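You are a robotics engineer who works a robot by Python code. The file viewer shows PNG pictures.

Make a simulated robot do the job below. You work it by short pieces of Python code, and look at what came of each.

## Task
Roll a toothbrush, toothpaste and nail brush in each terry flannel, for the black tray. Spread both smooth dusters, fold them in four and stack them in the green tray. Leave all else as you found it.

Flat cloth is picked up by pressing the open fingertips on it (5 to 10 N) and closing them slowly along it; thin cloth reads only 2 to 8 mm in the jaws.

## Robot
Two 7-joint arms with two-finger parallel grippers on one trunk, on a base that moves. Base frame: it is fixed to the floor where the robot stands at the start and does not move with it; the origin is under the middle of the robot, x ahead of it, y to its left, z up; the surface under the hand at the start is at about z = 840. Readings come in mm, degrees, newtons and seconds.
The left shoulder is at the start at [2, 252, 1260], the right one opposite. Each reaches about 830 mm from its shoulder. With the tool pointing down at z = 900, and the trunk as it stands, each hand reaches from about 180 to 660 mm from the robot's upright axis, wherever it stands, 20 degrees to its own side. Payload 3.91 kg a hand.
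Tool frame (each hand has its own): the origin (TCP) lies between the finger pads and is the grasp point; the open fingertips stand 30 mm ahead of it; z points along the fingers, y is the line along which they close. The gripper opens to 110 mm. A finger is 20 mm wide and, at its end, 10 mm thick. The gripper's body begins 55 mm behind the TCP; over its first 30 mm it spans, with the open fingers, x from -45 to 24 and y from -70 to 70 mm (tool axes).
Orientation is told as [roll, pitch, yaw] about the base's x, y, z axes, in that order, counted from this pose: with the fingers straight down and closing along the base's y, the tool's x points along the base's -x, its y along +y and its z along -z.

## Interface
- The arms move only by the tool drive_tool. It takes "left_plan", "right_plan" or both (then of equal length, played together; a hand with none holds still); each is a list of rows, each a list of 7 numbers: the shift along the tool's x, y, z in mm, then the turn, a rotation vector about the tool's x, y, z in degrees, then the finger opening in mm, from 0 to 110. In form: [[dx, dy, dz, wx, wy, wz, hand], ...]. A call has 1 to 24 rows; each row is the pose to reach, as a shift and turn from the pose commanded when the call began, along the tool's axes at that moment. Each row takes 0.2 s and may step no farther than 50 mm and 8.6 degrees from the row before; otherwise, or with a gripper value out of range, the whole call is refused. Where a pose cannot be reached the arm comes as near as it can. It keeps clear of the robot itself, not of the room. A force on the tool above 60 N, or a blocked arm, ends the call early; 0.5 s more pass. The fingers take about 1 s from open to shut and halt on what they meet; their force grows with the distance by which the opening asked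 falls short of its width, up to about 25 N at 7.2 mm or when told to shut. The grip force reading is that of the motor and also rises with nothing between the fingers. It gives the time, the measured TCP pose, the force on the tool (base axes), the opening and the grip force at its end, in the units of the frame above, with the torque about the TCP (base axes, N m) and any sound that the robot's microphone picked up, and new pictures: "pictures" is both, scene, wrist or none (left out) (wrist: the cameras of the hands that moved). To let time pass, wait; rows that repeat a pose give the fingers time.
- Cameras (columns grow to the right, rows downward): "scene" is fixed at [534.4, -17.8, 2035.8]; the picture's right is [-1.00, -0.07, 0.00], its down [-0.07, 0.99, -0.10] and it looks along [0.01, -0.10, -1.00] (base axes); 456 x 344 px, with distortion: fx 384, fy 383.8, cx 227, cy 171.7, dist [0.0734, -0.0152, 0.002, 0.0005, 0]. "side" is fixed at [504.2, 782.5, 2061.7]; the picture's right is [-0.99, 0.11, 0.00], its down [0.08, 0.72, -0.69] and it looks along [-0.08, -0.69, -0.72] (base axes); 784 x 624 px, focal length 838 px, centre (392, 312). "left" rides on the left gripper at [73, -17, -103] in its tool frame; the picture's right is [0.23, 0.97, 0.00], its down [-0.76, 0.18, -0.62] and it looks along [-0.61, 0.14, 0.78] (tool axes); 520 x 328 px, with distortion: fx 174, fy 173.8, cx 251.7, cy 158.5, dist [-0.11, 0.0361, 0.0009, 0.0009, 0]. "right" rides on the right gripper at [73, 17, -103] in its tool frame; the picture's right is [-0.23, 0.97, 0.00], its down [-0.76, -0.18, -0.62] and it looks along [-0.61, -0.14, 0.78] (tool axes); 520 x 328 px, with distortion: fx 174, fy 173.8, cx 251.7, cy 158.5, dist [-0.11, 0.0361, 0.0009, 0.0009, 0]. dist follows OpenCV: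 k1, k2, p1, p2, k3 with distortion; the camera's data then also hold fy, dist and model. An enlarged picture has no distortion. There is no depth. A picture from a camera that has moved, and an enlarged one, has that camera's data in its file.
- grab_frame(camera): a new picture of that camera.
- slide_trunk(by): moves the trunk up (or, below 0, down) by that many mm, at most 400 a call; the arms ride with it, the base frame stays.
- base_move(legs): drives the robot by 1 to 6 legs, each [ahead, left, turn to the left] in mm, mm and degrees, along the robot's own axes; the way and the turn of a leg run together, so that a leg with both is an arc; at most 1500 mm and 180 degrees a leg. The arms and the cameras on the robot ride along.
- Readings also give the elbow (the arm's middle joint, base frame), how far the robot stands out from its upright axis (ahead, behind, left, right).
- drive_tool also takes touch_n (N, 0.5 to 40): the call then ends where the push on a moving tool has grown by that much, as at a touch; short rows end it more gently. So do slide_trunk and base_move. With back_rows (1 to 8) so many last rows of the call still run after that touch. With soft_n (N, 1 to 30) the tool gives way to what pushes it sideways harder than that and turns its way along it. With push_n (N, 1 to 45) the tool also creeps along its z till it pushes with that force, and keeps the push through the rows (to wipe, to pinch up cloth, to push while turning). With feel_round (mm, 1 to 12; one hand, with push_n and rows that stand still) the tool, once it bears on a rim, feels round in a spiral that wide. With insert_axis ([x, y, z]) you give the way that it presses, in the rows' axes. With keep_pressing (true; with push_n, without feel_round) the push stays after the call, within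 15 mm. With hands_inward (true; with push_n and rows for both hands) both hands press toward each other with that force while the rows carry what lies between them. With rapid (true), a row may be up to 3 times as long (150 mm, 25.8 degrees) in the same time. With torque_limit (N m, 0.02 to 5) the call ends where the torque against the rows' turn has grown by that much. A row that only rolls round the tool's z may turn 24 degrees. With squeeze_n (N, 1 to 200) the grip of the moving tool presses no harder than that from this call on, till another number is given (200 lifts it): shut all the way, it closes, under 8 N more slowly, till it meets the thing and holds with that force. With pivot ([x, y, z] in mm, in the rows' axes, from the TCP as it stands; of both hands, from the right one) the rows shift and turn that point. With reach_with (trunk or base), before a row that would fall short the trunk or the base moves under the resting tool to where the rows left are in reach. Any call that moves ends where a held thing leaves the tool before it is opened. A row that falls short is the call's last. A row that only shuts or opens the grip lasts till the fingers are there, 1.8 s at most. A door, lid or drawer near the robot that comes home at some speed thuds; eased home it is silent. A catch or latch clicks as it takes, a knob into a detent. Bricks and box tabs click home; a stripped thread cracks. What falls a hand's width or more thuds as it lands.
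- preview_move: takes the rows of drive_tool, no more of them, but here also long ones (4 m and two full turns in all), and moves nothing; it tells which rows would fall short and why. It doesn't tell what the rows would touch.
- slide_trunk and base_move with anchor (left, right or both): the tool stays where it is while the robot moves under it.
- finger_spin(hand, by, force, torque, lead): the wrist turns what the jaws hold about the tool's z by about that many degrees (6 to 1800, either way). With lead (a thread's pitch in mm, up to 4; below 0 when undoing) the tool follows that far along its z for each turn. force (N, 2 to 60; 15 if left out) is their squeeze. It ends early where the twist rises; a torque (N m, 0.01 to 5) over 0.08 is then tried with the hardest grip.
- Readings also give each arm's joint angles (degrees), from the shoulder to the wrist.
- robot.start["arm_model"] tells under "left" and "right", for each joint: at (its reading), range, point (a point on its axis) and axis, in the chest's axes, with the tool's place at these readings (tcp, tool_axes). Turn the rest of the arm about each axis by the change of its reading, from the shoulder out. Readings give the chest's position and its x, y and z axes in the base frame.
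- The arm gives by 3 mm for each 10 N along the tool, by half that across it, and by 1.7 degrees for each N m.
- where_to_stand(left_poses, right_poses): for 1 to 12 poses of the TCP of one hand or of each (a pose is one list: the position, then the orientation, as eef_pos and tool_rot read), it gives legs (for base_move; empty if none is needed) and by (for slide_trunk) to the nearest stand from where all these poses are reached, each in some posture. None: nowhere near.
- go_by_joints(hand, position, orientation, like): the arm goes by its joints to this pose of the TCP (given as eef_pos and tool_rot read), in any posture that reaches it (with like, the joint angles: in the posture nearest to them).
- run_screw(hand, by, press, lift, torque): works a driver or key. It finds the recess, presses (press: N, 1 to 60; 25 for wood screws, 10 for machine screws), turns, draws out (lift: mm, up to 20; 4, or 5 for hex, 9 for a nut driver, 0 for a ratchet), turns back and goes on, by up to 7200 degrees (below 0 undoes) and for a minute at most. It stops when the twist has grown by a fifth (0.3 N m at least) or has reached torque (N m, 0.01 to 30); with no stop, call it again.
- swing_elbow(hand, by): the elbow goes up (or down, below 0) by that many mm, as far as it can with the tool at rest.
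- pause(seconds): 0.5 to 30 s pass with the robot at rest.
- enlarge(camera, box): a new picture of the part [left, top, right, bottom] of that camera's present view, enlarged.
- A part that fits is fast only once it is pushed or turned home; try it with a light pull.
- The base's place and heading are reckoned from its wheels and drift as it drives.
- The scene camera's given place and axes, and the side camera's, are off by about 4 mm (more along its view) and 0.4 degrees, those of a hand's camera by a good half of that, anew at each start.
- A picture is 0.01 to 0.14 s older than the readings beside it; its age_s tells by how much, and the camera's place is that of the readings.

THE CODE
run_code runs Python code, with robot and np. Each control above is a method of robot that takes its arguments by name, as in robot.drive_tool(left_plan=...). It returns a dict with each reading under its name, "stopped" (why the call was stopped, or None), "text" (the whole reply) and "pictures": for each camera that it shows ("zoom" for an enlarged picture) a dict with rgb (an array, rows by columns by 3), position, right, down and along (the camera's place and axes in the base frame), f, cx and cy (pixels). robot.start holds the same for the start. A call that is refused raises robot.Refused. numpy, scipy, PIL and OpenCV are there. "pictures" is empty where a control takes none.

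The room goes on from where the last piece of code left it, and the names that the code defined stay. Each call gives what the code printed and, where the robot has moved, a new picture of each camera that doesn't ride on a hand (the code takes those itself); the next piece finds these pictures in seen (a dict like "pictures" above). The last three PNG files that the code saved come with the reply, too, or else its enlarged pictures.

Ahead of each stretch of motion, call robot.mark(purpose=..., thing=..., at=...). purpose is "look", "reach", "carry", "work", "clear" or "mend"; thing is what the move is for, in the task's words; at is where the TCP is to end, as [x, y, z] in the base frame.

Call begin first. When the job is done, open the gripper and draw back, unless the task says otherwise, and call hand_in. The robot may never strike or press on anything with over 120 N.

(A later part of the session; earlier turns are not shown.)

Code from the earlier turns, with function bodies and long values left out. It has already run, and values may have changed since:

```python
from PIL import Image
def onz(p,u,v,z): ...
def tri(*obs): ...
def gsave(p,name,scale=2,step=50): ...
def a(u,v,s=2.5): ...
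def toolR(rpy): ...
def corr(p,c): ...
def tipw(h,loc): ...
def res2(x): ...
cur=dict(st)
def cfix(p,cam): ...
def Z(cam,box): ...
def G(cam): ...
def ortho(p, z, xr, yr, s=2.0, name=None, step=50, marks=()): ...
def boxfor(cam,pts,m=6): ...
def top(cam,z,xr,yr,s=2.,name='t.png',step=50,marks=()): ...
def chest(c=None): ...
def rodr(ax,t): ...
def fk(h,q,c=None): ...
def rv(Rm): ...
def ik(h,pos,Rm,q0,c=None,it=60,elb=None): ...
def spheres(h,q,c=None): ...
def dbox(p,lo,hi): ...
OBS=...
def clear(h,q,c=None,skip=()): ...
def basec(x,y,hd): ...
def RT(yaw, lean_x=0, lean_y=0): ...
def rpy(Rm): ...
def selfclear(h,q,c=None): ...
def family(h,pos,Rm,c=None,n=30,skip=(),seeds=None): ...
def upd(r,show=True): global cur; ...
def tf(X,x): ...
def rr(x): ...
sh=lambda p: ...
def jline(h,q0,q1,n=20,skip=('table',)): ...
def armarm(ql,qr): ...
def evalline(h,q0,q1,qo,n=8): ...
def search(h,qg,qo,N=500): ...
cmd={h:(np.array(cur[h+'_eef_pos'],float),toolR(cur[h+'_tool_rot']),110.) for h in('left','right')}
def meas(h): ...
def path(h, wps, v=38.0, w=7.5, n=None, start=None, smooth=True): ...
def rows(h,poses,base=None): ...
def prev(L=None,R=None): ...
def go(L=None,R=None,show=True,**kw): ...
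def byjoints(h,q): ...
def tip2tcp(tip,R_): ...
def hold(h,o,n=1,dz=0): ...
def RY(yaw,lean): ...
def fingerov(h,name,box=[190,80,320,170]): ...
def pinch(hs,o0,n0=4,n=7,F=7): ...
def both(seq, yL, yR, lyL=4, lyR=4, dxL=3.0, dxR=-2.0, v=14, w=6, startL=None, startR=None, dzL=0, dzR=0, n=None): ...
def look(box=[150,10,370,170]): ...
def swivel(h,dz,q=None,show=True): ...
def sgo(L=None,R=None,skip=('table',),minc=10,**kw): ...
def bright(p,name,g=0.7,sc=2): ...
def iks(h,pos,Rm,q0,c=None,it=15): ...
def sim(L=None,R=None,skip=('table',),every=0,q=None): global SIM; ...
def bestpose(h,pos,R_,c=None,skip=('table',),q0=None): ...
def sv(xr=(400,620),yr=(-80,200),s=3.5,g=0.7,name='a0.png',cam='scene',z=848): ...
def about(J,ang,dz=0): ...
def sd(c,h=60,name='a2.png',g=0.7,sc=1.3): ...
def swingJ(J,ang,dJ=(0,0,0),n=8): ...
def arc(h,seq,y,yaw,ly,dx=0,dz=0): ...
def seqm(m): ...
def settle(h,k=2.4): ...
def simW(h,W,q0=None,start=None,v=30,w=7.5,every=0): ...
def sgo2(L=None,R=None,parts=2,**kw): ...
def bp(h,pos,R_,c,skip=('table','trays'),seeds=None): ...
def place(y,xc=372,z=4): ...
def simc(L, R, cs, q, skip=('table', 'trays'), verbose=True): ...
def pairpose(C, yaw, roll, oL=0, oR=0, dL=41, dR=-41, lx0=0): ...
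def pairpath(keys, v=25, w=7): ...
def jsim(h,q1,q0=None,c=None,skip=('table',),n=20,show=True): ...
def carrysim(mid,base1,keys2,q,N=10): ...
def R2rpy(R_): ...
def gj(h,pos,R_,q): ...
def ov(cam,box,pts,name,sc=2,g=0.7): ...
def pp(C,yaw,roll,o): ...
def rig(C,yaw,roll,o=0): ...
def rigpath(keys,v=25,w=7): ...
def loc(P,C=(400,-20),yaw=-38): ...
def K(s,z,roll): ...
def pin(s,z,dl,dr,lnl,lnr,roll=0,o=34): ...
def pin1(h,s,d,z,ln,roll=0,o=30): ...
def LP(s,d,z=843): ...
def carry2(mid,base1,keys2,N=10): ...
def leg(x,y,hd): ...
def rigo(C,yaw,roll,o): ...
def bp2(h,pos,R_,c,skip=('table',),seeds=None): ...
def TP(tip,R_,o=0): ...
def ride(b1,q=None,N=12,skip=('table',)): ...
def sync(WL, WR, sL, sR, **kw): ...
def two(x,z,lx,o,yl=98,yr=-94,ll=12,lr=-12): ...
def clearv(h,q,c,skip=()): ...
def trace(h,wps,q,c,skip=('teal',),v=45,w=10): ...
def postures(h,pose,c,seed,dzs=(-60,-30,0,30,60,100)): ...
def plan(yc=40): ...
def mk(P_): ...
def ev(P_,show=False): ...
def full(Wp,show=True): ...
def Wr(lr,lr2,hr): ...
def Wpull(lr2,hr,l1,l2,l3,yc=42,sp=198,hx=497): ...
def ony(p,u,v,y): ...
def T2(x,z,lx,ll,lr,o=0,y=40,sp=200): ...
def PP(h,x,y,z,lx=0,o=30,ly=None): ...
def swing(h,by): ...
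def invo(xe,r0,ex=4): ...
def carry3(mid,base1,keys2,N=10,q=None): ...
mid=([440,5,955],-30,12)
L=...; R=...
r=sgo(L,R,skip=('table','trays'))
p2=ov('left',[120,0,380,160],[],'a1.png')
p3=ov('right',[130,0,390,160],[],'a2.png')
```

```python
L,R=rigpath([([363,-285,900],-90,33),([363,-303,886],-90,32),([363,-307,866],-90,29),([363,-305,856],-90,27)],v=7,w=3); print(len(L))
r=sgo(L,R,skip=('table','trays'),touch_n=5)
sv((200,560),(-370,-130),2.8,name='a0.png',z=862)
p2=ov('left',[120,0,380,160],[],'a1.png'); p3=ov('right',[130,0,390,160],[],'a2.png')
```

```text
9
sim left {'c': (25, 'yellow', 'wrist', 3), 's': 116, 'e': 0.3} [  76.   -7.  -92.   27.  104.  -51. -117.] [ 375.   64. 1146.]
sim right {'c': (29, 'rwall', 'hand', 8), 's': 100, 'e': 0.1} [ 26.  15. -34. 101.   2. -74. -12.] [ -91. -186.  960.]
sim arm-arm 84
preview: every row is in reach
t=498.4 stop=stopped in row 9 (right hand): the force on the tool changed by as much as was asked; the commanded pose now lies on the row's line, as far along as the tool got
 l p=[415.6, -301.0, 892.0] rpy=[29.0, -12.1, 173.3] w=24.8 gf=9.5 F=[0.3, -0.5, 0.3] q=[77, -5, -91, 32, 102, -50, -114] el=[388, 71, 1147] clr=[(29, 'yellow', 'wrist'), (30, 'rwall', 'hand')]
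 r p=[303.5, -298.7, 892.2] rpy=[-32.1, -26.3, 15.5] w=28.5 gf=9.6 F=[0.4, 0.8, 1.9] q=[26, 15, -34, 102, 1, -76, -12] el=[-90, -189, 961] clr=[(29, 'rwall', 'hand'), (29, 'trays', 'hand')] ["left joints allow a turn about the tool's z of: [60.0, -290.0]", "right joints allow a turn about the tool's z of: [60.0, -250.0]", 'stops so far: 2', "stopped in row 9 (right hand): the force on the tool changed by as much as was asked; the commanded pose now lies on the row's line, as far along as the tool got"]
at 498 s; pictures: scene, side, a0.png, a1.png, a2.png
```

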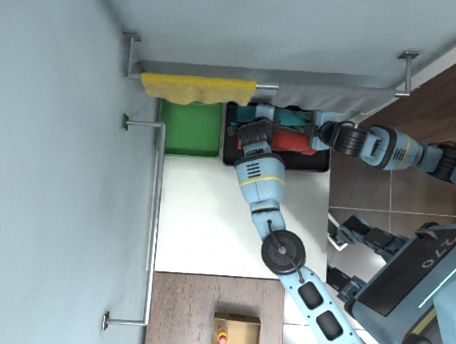

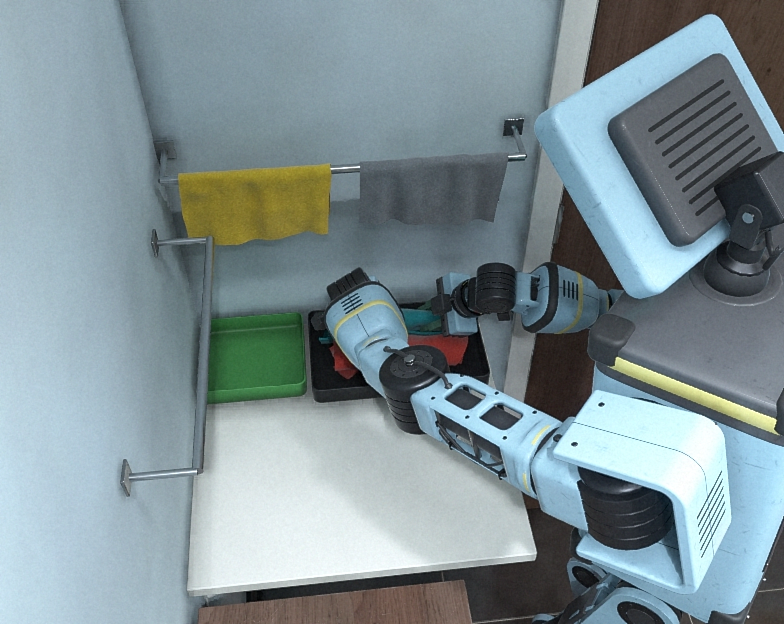

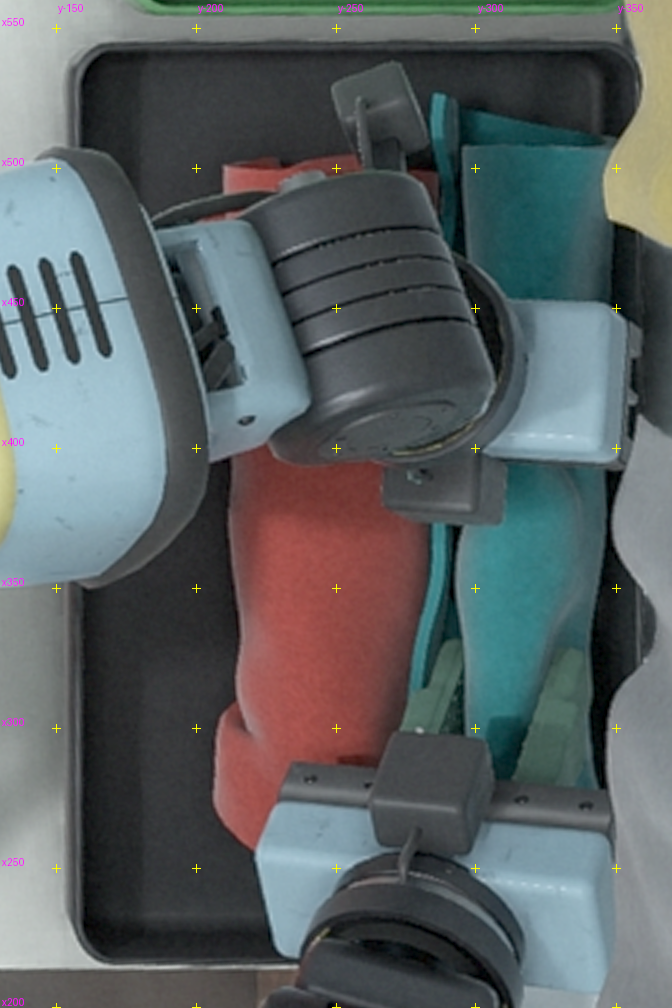

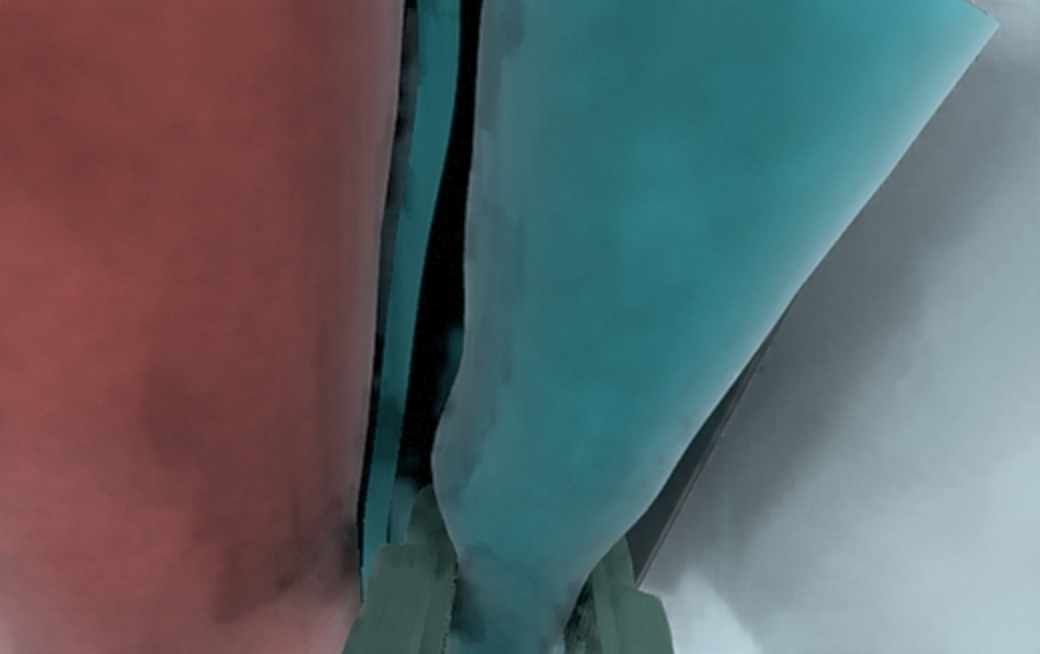

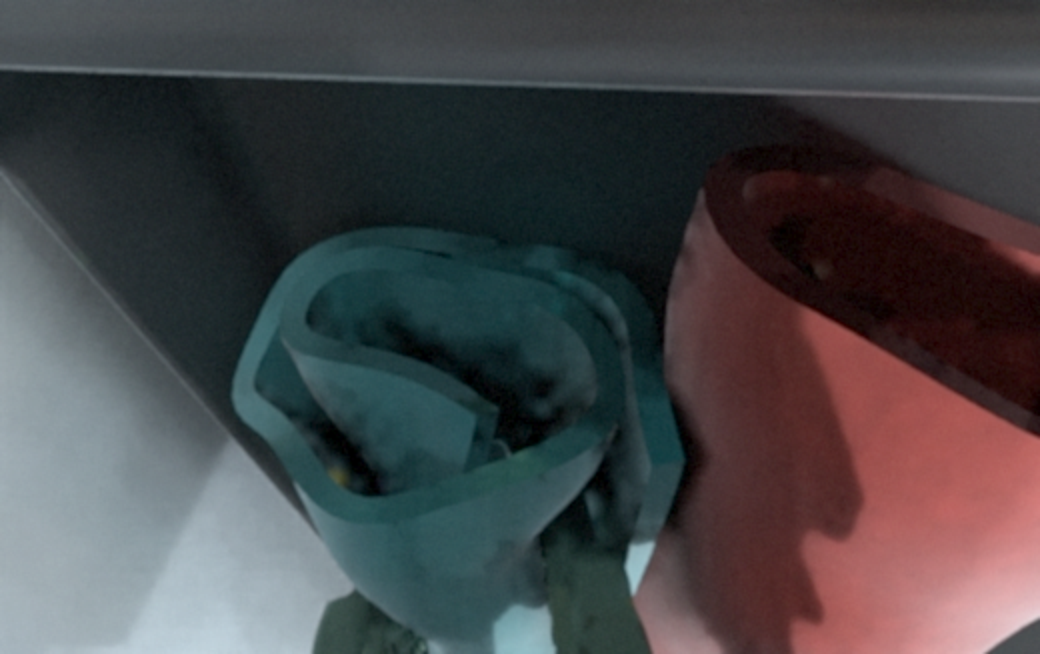

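```python
def out(h,ds,os_):
    p,R_,_=cmd[h]; u=np.array([0,np.sin(np.radians(22)),np.cos(np.radians(22))]); return [(p+u*d+[0,-1,0],R_,o) for d,o in zip(ds,os_)]
ds=(0,0,6,20,38,60,95)
L=out('left',ds,(33,40,42,42,42,42,42)); R=out('right',ds,(37,44,46,46,46,46,46))
for k in(-2,-1):
    for Pl in(L,R): Pl[k]=(Pl[k][0]+[0,18 if k==-2 else 50,-4 if k==-2 else -14],)+Pl[k][1:]
robot.mark(purpose='clear',thing='teal flannel roll',at=[float(v) for v in L[-1][0]])
r=sgo(L,R,skip=('table','trays'))
sv((200,560),(-370,-130),2.8,name='a0.png',z=862)
p2=ov('left',[120,0,420,180],[],'a1.png'); p3=ov('right',[90,0,390,180],[],'a2.png')
```

```text
sim left {'c': (9, 'yellow', 'wrist', 4), 's': 121, 'e': 0.2} [ 86.  20. -98.  77.  94. -48. -88.] [ 489.  170. 1200.]
sim right {'c': (28, 'grey', 'wrist', 4), 's': 78, 'e': 0.1} [ 27.   8. -40. 116.  -5. -94.  -9.] [ -59. -164.  958.]
sim arm-arm 83
Traceback (most recent call last):
  File "code233", line 8, in <module>
    r=sgo(L,R,skip=('table','trays'))
  File "code39", line 31, in sgo
    if any(w['c'][0]<minc or w['s']<0 or w['e']>3 for w in worst.values()): raise RuntimeError('gate: not moved')
                                                                            ^^^^^^^^^^^^^^^^^^^^^^^^^^^^^^^^^^^^^
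RuntimeError: gate: not moved
at 498 s; pictures: none, as the robot has not moved
```

```python
def out(h,ds,os_):
    p,R_,_=cmd[h]; u=np.array([0,np.sin(np.radians(29)),np.cos(np.radians(29))]); tip=p+R_[:,2]*30; o_=[]
    for d,o in zip(ds,os_):
        R2=rodr([1,0,0],np.radians(-min(5,d/8)))@R_; o_.append(TP(tip+u*d+[0,-1,0],R2,o))
    return o_
ds=(0,0,6,20,38,60,90)
L=out('left',ds,(33,40,42,42,42,42,42)); R=out('right',ds,(37,44,46,46,46,46,46))
for k in(-2,-1):
    for Pl in(L,R): Pl[k]=(Pl[k][0]+[0,18 if k==-2 else 48,-4 if k==-2 else -14],)+Pl[k][1:]
r=sgo(L,R,skip=('table','trays'))
sv((200,560),(-370,-130),2.8,name='a0.png',z=862)
p2=ov('left',[120,0,420,180],[],'a1.png'); p3=ov('right',[90,0,390,180],[],'a2.png')
```

```text
sim left {'c': (27, 'yellow', 'wrist', 3), 's': 121, 'e': 0.1} [ 85.  23. -98.  81.  91. -41. -87.] [ 496.  189. 1190.]
sim right {'c': (28, 'rwall', 'hand', 0), 's': 72, 'e': 0.1} [ 25.   8. -43. 115. -12. -92. -10.] [ -65. -154.  953.]
sim arm-arm 83
preview: every row is in reach
t=501.0 stop=None
 l p=[416.6, -207.6, 957.5] rpy=[33.8, -11.5, 172.4] w=43.0 gf=0.1 F=[0.0, -0.3, 0.1] q=[85, 23, -98, 81, 91, -42, -87] el=[497, 189, 1191] clr=[(84, 'yellow', 'wrist'), (92, 'grey', 'wrist')]
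 r p=[304.5, -204.8, 957.4] rpy=[-37.3, -24.8, 17.7] w=44.5 gf=0.0 F=[-0.5, 0.9, 0.2] q=[26, 8, -44, 115, -12, -93, -10] el=[-62, -154, 953] clr=[(89, 'grey', 'wrist'), (90, 'trays', 'hand')] ["left joints allow a turn about the tool's z of: [80.0, -260.0]", "right joints allow a turn about the tool's z of: [40.0, -260.0]", 'stops so far: 2']
at 501 s; pictures: scene, side, a0.png, a1.png, a2.png
```

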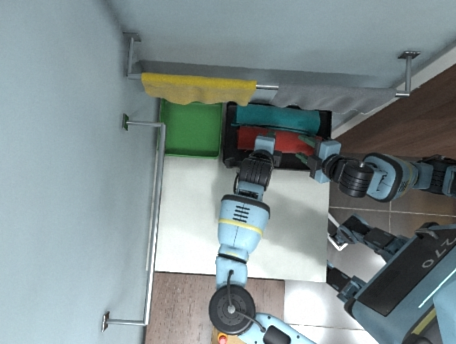

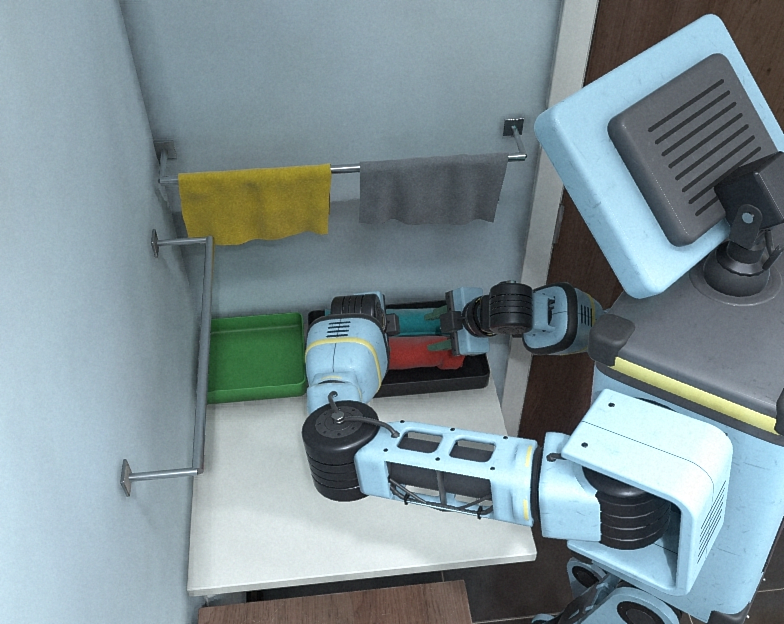

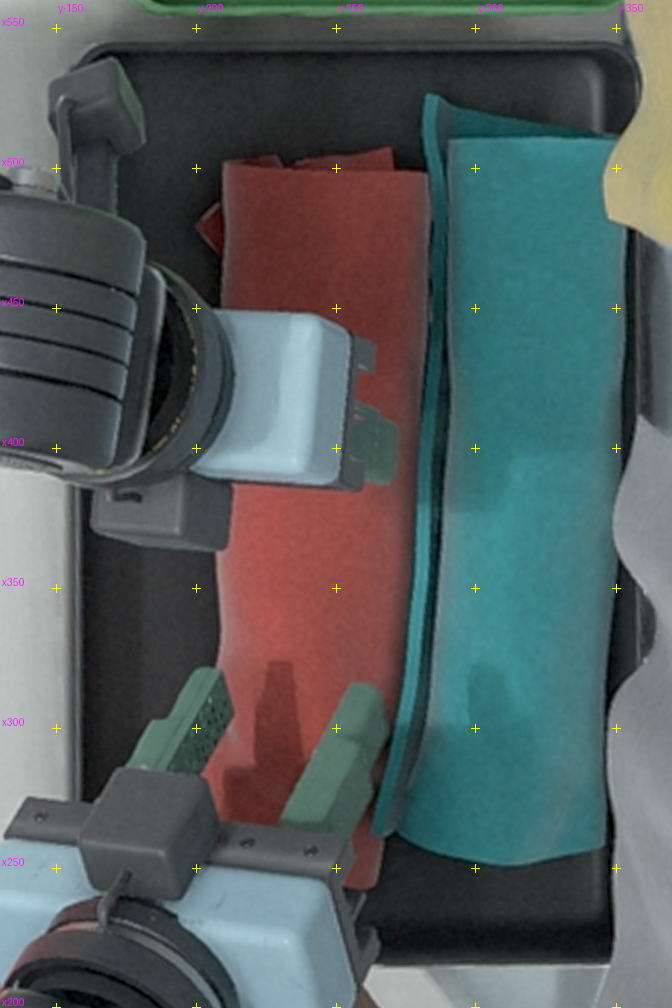

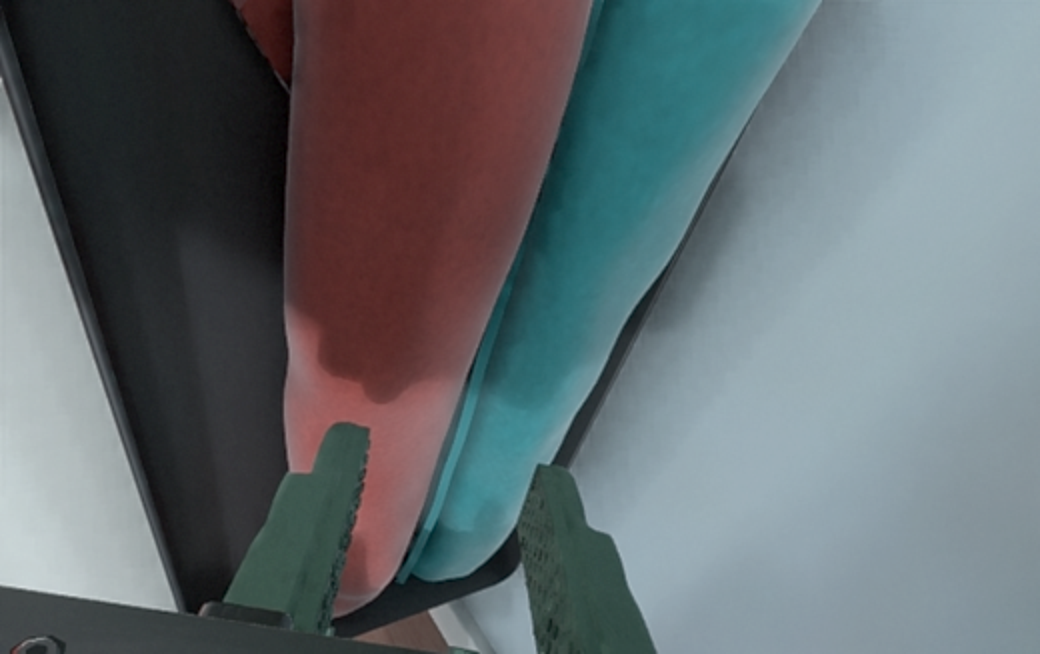

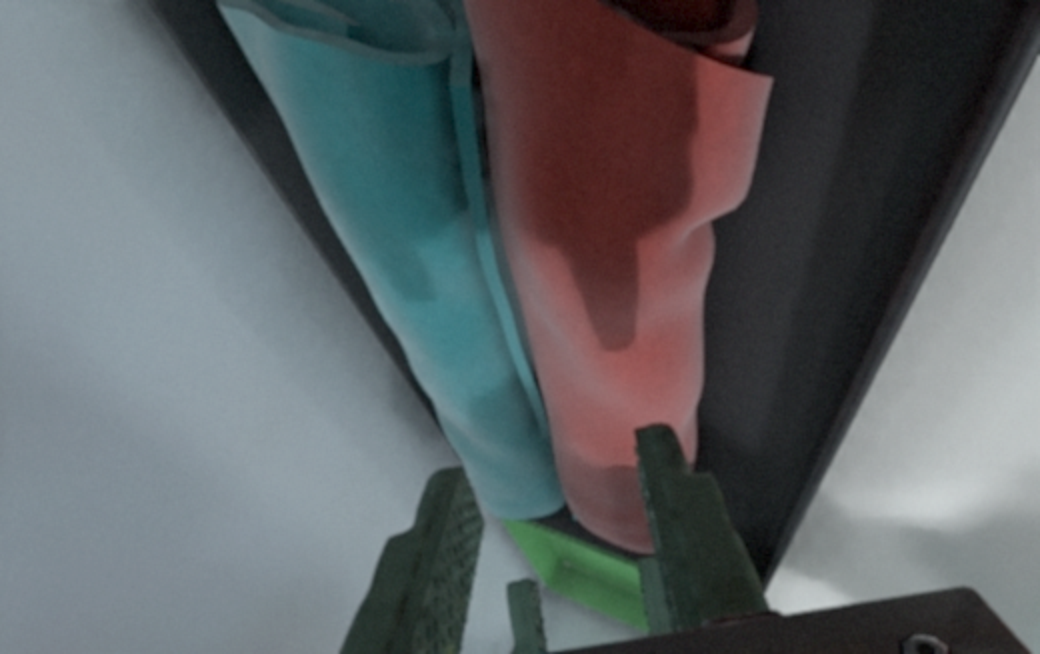

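```python
print(cur['chest position'],cur['robot x, y, heading'],cur['stands out'])
cp,cR=chest(None)
pts=[(cp+cR@[x,y,z],'%d'%(cp[2]+z)) for x,y in((105,150),(105,-150)) for z in(0,-200,-420,-600)]
pts+=[((209,y,839),'T') for y in(177,100,0)]
ps=ov('side',[440,300,784,624],pts,'a0.png',sc=1.3)
ps1=ov('side',[170,130,540,270],[],'a1.png',sc=1.6)
pc1=ov('scene',[125,50,425,130],[],'a2.png',sc=2.8)
```

```text
[13.9, 150.0, 1263.2] [27.1, 139.0, -42.6] [570.0, 280.0, 420.0, 350.0]
at 501 s; pictures: a0.png, a1.png, a2.png
```

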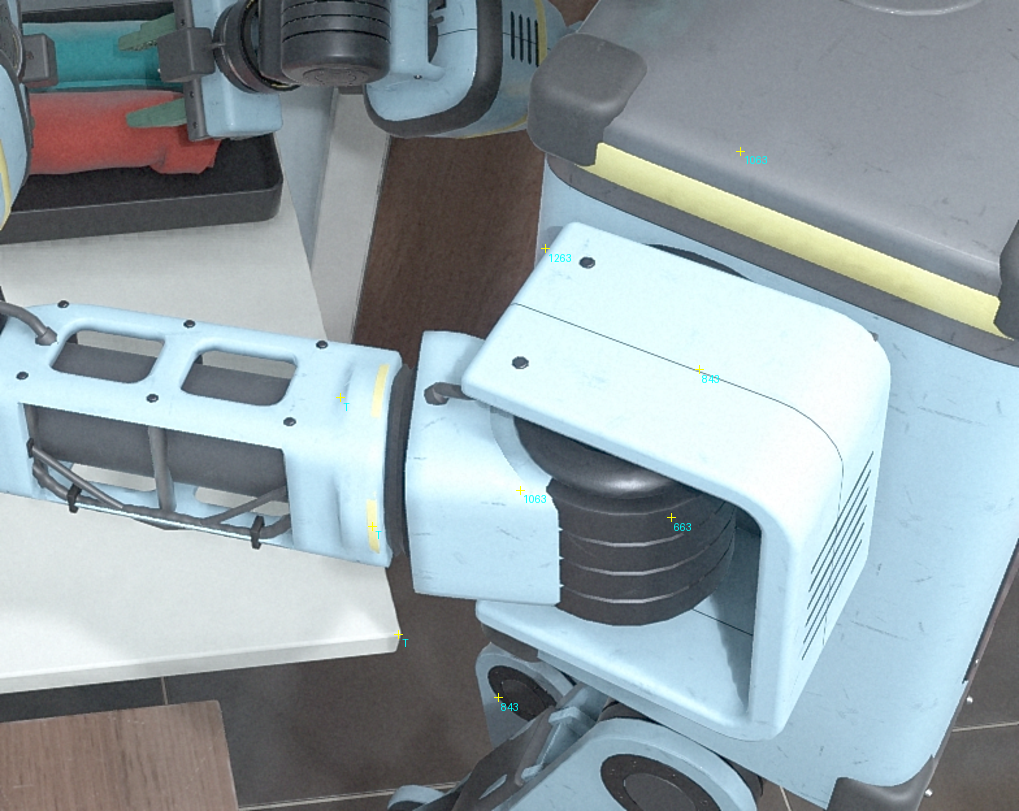

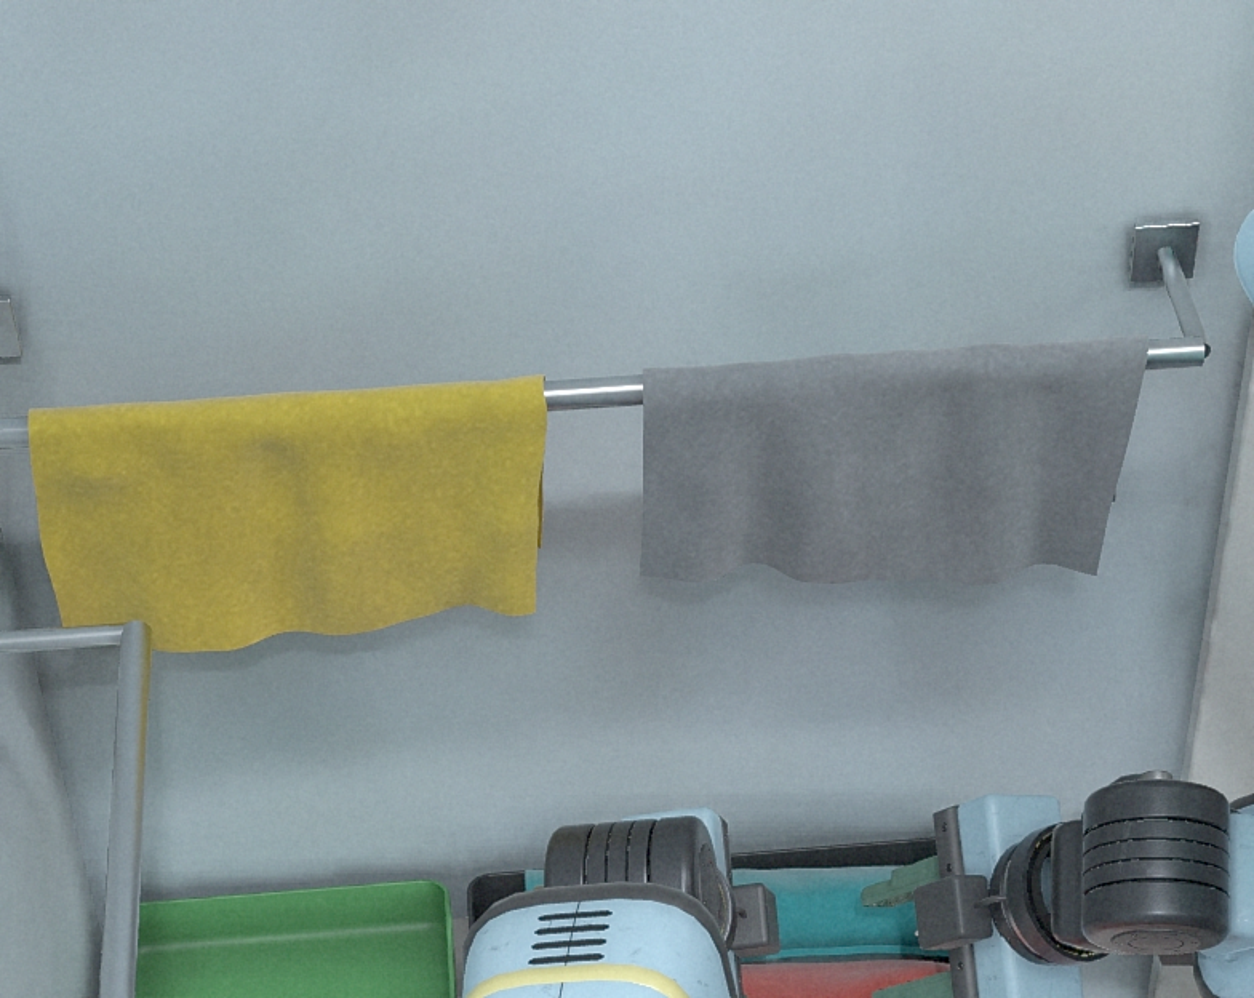

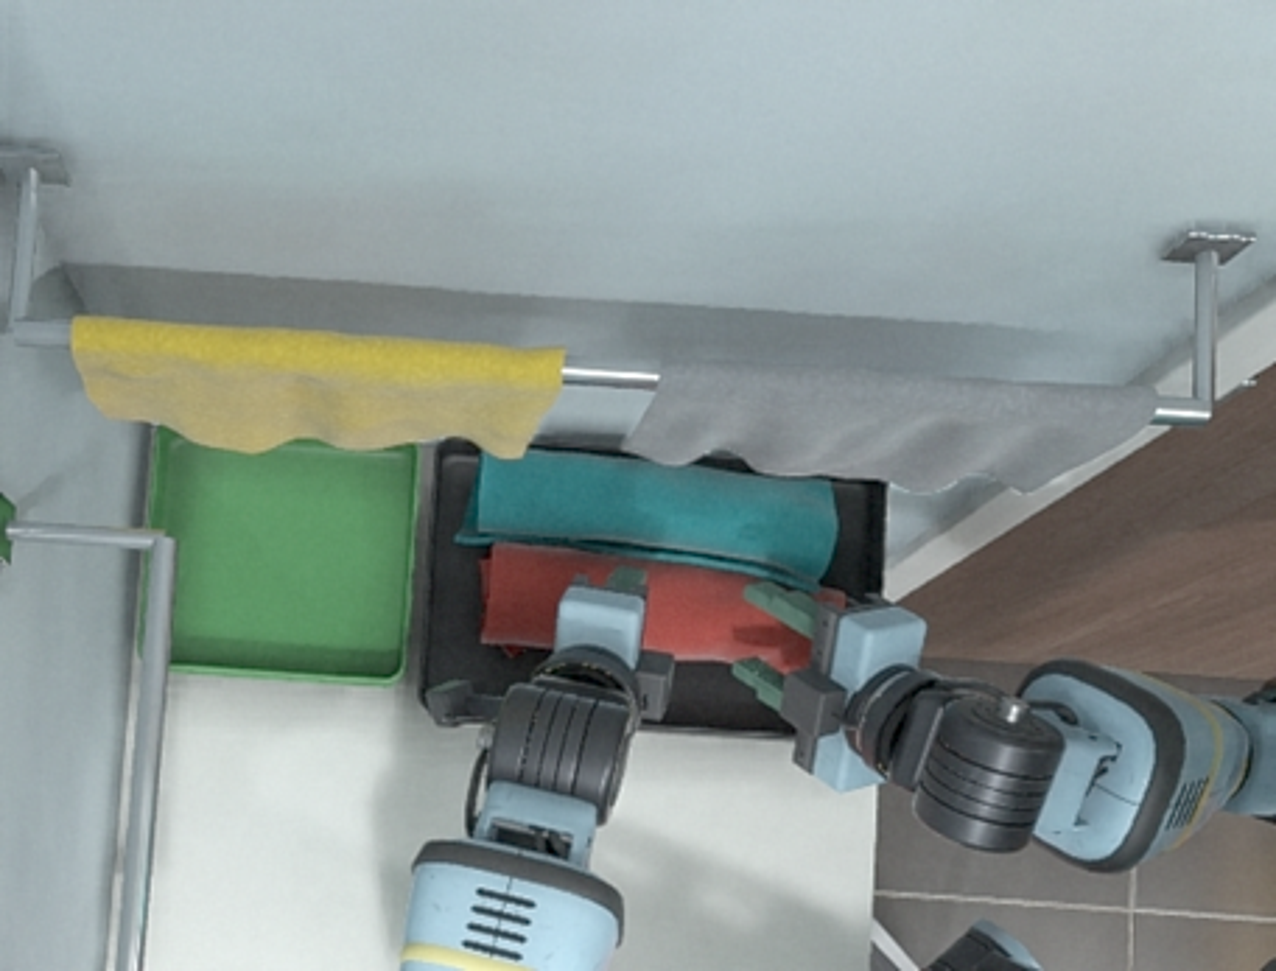

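```python
import time, inspect
for nm,(s,c) in {'g near':((1097,574),(1025,491)),'g far':((641,574),(623,447)),'y near':((535,613),(522,457))}.items():
    print(nm, tri((ps1,*a(*s,1.6)),(pc1,*a(*c,2.8))))
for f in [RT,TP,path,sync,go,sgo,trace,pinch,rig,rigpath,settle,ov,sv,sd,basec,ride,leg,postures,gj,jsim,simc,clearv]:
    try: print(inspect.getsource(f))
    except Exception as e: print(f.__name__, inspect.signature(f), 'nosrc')
print(OBS)
```

```text
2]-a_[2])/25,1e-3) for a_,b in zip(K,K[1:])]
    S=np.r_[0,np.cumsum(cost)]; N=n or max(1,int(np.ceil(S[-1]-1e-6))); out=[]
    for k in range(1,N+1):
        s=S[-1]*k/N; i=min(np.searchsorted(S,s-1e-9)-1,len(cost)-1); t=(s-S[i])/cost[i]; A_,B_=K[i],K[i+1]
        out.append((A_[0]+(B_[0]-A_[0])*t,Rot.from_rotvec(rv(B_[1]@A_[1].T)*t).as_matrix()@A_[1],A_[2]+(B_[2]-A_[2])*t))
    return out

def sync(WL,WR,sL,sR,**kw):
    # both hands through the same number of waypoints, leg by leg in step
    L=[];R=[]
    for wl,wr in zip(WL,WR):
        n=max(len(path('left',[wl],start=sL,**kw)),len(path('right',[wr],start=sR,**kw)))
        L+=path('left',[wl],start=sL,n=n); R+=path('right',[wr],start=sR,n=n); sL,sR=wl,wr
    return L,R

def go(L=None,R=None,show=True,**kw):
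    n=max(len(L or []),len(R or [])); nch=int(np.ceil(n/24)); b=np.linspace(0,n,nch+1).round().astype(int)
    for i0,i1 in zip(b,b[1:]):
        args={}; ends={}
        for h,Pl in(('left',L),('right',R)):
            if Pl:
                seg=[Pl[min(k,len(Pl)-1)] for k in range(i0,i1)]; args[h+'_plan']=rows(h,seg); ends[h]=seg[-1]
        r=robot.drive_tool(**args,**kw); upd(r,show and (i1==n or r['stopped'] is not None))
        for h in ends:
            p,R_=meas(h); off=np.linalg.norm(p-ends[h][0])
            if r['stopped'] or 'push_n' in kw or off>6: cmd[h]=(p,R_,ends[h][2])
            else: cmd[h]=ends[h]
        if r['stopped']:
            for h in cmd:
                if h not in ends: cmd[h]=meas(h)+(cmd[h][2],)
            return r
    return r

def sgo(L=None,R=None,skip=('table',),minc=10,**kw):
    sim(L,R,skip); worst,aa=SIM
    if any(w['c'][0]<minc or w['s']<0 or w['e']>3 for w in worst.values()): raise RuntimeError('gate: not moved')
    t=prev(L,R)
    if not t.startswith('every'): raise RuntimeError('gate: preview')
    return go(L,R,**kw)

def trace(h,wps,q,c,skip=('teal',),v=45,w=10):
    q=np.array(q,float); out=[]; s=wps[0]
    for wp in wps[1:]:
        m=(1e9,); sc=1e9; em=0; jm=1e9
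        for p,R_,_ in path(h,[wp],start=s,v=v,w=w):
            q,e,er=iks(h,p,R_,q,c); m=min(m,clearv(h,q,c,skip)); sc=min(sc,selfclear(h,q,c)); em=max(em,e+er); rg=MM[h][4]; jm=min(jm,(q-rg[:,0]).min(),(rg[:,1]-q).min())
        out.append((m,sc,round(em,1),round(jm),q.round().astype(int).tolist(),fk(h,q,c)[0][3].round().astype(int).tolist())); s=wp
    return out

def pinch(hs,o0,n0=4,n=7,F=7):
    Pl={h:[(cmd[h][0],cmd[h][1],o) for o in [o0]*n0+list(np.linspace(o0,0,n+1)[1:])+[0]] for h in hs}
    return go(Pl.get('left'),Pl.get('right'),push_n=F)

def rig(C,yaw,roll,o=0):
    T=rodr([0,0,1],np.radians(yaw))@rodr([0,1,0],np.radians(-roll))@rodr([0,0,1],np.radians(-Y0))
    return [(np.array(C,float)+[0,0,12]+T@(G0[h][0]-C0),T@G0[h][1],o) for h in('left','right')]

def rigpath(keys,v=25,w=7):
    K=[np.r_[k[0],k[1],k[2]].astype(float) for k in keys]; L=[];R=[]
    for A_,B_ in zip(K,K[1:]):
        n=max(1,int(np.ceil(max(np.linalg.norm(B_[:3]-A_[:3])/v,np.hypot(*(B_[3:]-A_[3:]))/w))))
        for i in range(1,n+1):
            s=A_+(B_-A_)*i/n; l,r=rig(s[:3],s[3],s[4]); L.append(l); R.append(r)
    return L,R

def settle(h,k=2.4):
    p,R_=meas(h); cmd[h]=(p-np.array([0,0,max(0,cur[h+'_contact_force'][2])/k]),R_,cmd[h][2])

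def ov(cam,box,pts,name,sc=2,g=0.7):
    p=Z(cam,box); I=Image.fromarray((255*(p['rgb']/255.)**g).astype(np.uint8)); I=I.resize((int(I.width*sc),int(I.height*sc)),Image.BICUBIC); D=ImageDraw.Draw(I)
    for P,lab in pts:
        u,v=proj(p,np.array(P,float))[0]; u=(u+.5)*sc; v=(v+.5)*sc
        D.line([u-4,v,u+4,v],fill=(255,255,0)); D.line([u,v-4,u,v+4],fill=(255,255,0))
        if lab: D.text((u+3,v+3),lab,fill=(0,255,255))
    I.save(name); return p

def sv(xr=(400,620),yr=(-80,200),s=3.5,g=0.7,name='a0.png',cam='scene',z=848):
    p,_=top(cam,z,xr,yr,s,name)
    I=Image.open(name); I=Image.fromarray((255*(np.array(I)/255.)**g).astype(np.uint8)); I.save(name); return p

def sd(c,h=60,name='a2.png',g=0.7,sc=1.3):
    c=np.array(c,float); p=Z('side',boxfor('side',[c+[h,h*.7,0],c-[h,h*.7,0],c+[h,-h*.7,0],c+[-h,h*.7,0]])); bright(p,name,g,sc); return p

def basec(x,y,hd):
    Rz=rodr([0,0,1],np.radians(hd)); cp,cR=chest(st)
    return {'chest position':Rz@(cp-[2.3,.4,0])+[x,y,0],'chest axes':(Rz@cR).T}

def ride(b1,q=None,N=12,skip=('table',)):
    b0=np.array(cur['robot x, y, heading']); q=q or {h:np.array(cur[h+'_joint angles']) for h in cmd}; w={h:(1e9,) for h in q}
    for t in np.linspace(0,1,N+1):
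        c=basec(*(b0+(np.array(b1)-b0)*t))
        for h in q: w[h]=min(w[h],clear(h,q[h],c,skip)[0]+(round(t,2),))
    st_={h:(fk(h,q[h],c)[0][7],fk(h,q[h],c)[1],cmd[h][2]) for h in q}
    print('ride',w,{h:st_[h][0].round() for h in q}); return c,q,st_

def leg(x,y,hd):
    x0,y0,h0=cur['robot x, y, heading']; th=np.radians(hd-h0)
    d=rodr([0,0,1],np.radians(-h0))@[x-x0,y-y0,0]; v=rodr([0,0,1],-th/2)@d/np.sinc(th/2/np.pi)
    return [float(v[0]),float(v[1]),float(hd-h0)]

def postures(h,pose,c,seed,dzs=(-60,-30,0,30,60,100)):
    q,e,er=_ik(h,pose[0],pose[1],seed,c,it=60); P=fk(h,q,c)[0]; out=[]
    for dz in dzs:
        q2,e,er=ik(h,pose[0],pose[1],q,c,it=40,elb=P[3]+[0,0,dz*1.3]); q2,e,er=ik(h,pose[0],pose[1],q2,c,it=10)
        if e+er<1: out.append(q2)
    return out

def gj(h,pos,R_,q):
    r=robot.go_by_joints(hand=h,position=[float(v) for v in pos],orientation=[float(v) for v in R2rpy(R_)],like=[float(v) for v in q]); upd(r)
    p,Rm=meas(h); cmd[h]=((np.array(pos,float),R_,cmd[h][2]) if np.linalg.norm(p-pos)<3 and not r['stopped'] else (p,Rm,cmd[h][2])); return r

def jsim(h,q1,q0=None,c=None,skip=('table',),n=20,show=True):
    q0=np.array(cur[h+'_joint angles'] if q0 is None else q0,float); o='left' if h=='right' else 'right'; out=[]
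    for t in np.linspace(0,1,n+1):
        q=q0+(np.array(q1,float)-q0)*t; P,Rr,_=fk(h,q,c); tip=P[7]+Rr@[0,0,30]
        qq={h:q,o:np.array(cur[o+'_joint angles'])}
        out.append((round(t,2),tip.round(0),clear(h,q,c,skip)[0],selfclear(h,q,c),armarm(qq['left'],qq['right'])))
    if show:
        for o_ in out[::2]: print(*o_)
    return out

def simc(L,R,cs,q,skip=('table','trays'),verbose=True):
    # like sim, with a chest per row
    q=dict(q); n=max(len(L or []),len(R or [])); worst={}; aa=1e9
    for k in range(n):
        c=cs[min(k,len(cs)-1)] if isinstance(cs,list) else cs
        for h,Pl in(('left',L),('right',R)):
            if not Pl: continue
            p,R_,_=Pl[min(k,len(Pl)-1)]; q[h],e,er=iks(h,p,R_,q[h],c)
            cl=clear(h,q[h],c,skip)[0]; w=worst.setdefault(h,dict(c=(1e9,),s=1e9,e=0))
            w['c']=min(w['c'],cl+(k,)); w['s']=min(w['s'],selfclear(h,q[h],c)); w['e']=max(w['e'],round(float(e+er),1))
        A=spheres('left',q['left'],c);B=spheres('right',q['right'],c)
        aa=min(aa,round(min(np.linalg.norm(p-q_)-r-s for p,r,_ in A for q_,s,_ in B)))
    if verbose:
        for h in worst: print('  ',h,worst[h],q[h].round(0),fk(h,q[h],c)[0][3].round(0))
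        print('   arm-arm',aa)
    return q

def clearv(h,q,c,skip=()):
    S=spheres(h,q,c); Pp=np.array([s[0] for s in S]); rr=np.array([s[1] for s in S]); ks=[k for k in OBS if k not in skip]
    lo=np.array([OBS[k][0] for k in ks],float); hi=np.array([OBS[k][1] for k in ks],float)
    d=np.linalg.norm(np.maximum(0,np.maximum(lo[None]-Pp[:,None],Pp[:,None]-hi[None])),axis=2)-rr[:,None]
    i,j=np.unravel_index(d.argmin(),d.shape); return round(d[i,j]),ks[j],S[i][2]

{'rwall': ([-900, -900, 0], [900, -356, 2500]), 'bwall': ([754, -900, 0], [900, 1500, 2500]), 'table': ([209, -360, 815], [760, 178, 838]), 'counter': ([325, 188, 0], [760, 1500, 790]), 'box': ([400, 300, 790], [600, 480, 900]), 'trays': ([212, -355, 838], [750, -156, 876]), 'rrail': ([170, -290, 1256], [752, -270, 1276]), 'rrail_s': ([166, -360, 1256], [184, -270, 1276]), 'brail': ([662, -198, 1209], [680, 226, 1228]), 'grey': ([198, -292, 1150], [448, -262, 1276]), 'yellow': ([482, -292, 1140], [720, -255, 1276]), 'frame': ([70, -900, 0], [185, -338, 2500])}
at 501 s; pictures: none, as the robot has not moved
```

```python
for nm,(s,c) in {'g near':((1097,574),(1025,491)),'g far':((641,574),(623,447)),'y near':((535,613),(522,457))}.items():
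    print(nm, tri((ps1,*a(*s,1.6)),(pc1,*a(*c,2.8))))
Image.fromarray(robot.grab_frame(camera='side')['pictures']['side']['rgb']).resize((1176,936)).save('a0.png')
Image.fromarray(robot.grab_frame(camera='scene')['pictures']['scene']['rgb']).resize((1140,860)).save('a1.png')
```

```text
g near (array([ 216.7, -269.1, 1144.3]), [0.4, 0.4])
g far (array([ 441.5, -272.7, 1162.5]), [0.8, 0.8])
y near (array([ 494.5, -267.7, 1146.8]), [0.4, 0.4])
at 501 s; pictures: a0.png, a1.png
```

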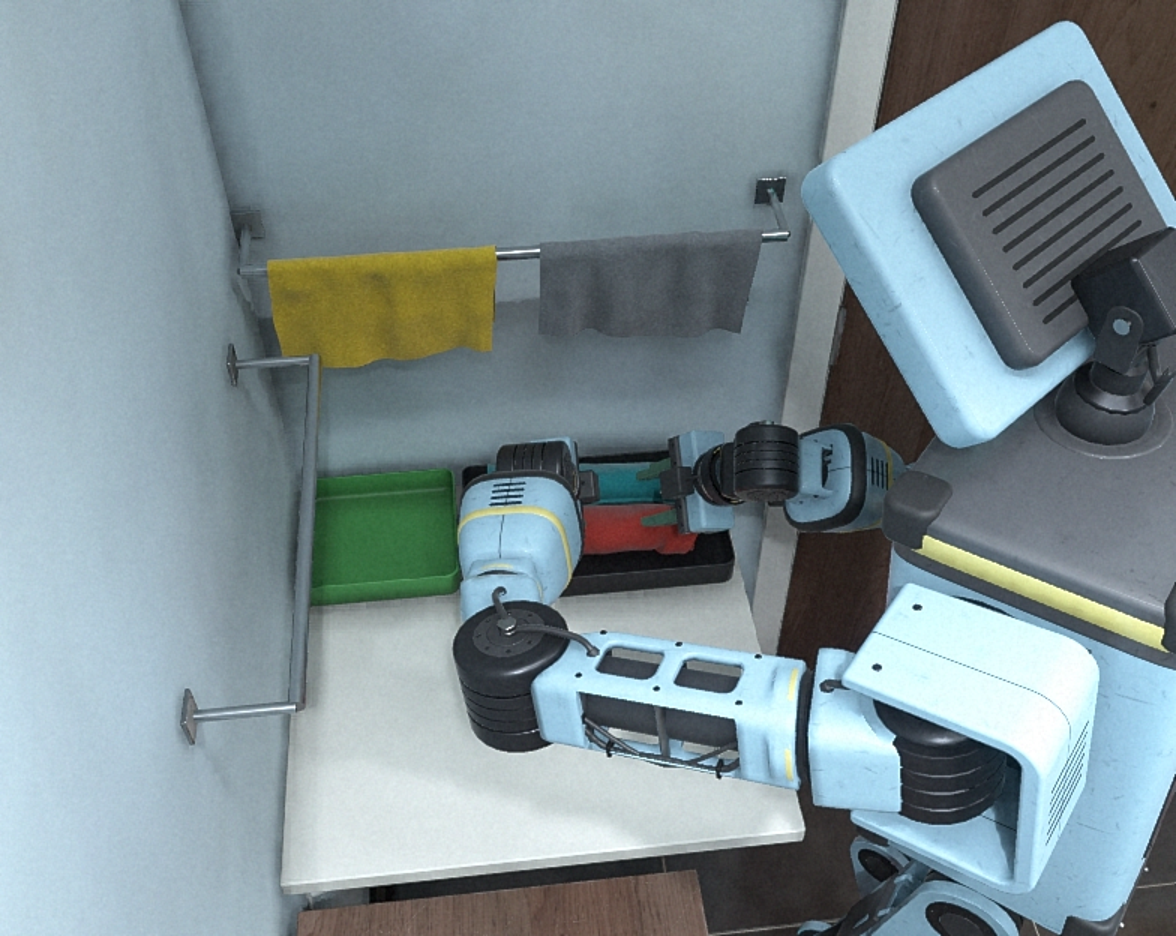

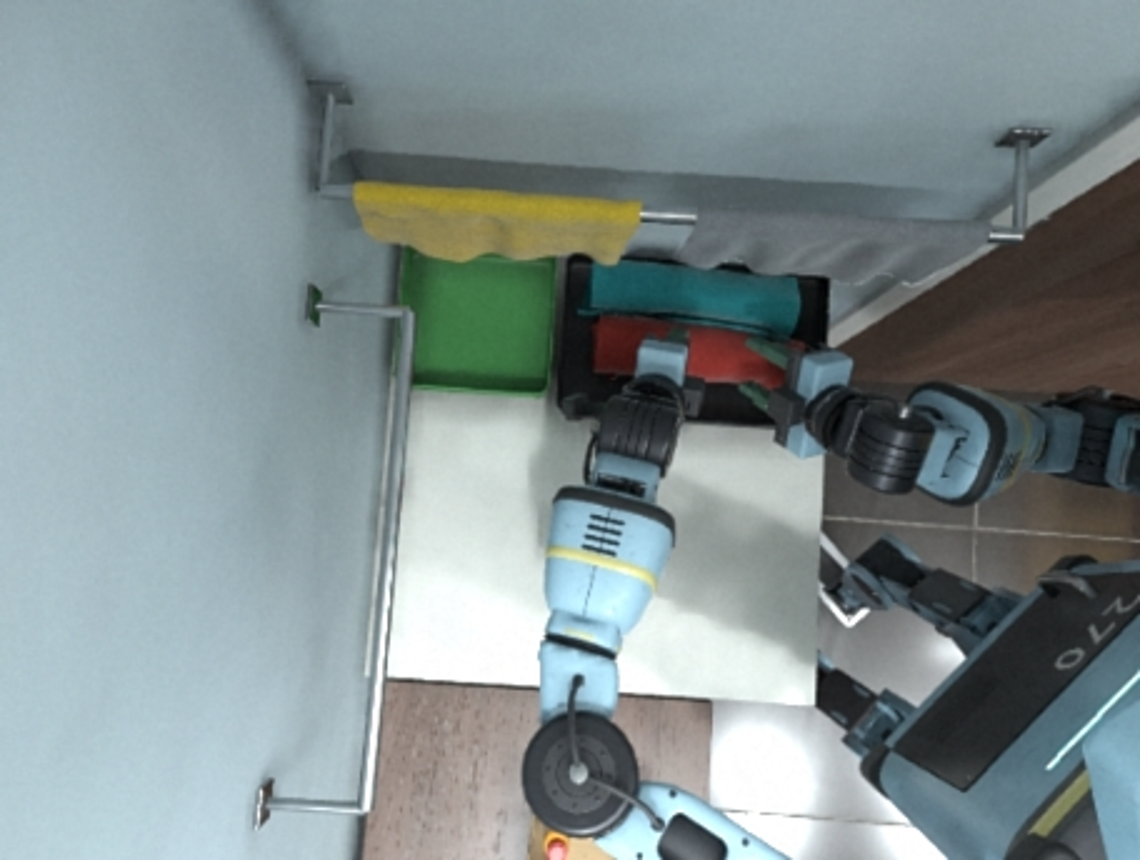

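```python
print({k:np.round(cur[k],2).tolist() for k in cur if 'chest' in k or 'stands' in k or 'heading' in k or 'trunk' in k})
print([k for k in cur.keys()])
cp,cR=chest()
pts=[]
for z in (-420,-360,-300):
    for x,y in((105,150),(105,-150),(-130,150)):
        pts.append((cp+cR@[x,y,z],str(z)))
pA=ov('side',[500,380,784,624],pts,'a0.png',sc=1.4)
pB=ov('scene',[290,170,456,344],pts,'a1.png',sc=2.4)
print(pA['rgb'].shape,pB['rgb'].shape)
```

```text
{'trunk travel left (down, up)': [-515.0, -1.0], 'robot x, y, heading': [27.1, 139.0, -42.6], 'stands out': [570.0, 280.0, 420.0, 350.0], 'chest position': [13.9, 150.0, 1263.2], 'chest axes': [[0.73, -0.67, -0.12], [0.67, 0.74, -0.0], [0.09, -0.08, 0.99]]}
['stopped', 'text', 'time', 'left_eef_pos', 'left_tool_rot', 'left_contact_force', 'left_moment', 'left_width', 'left_gripper_force', 'left_joint angles', 'left_elbow', 'right_eef_pos', 'right_tool_rot', 'right_contact_force', 'right_moment', 'right_width', 'right_gripper_force', 'right_joint angles', 'right_elbow', 'trunk travel left (down, up)', 'robot x, y, heading', 'stands out', 'chest position', 'chest axes', 'pictures', 'arm_model', 'stops so far', 'stopped in leg 1', "right joints allow a turn about the tool's z of", 'stopped in row 6 (right hand)', 'left_mean force', 'right_mean force', "left joints allow a turn about the tool's z of", 'the right forearm leant on something, up to 17 N', 'stopped in row 11 (right hand)', 'the right forearm leant on something, up to 5 N', 'stopped in row 7 (left hand)', 'right_still pressing with', 'stopped in row 1 (left hand)', 'stopped in row 4 (left hand)', 'stopped in row 3 (left hand)', 'stopped in row 5 (right hand)', 'cut short', 'stopped in row 9 (right hand)']
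(624, 784, 3) (347, 456, 3)
at 501 s; pictures: a0.png, a1.png
```

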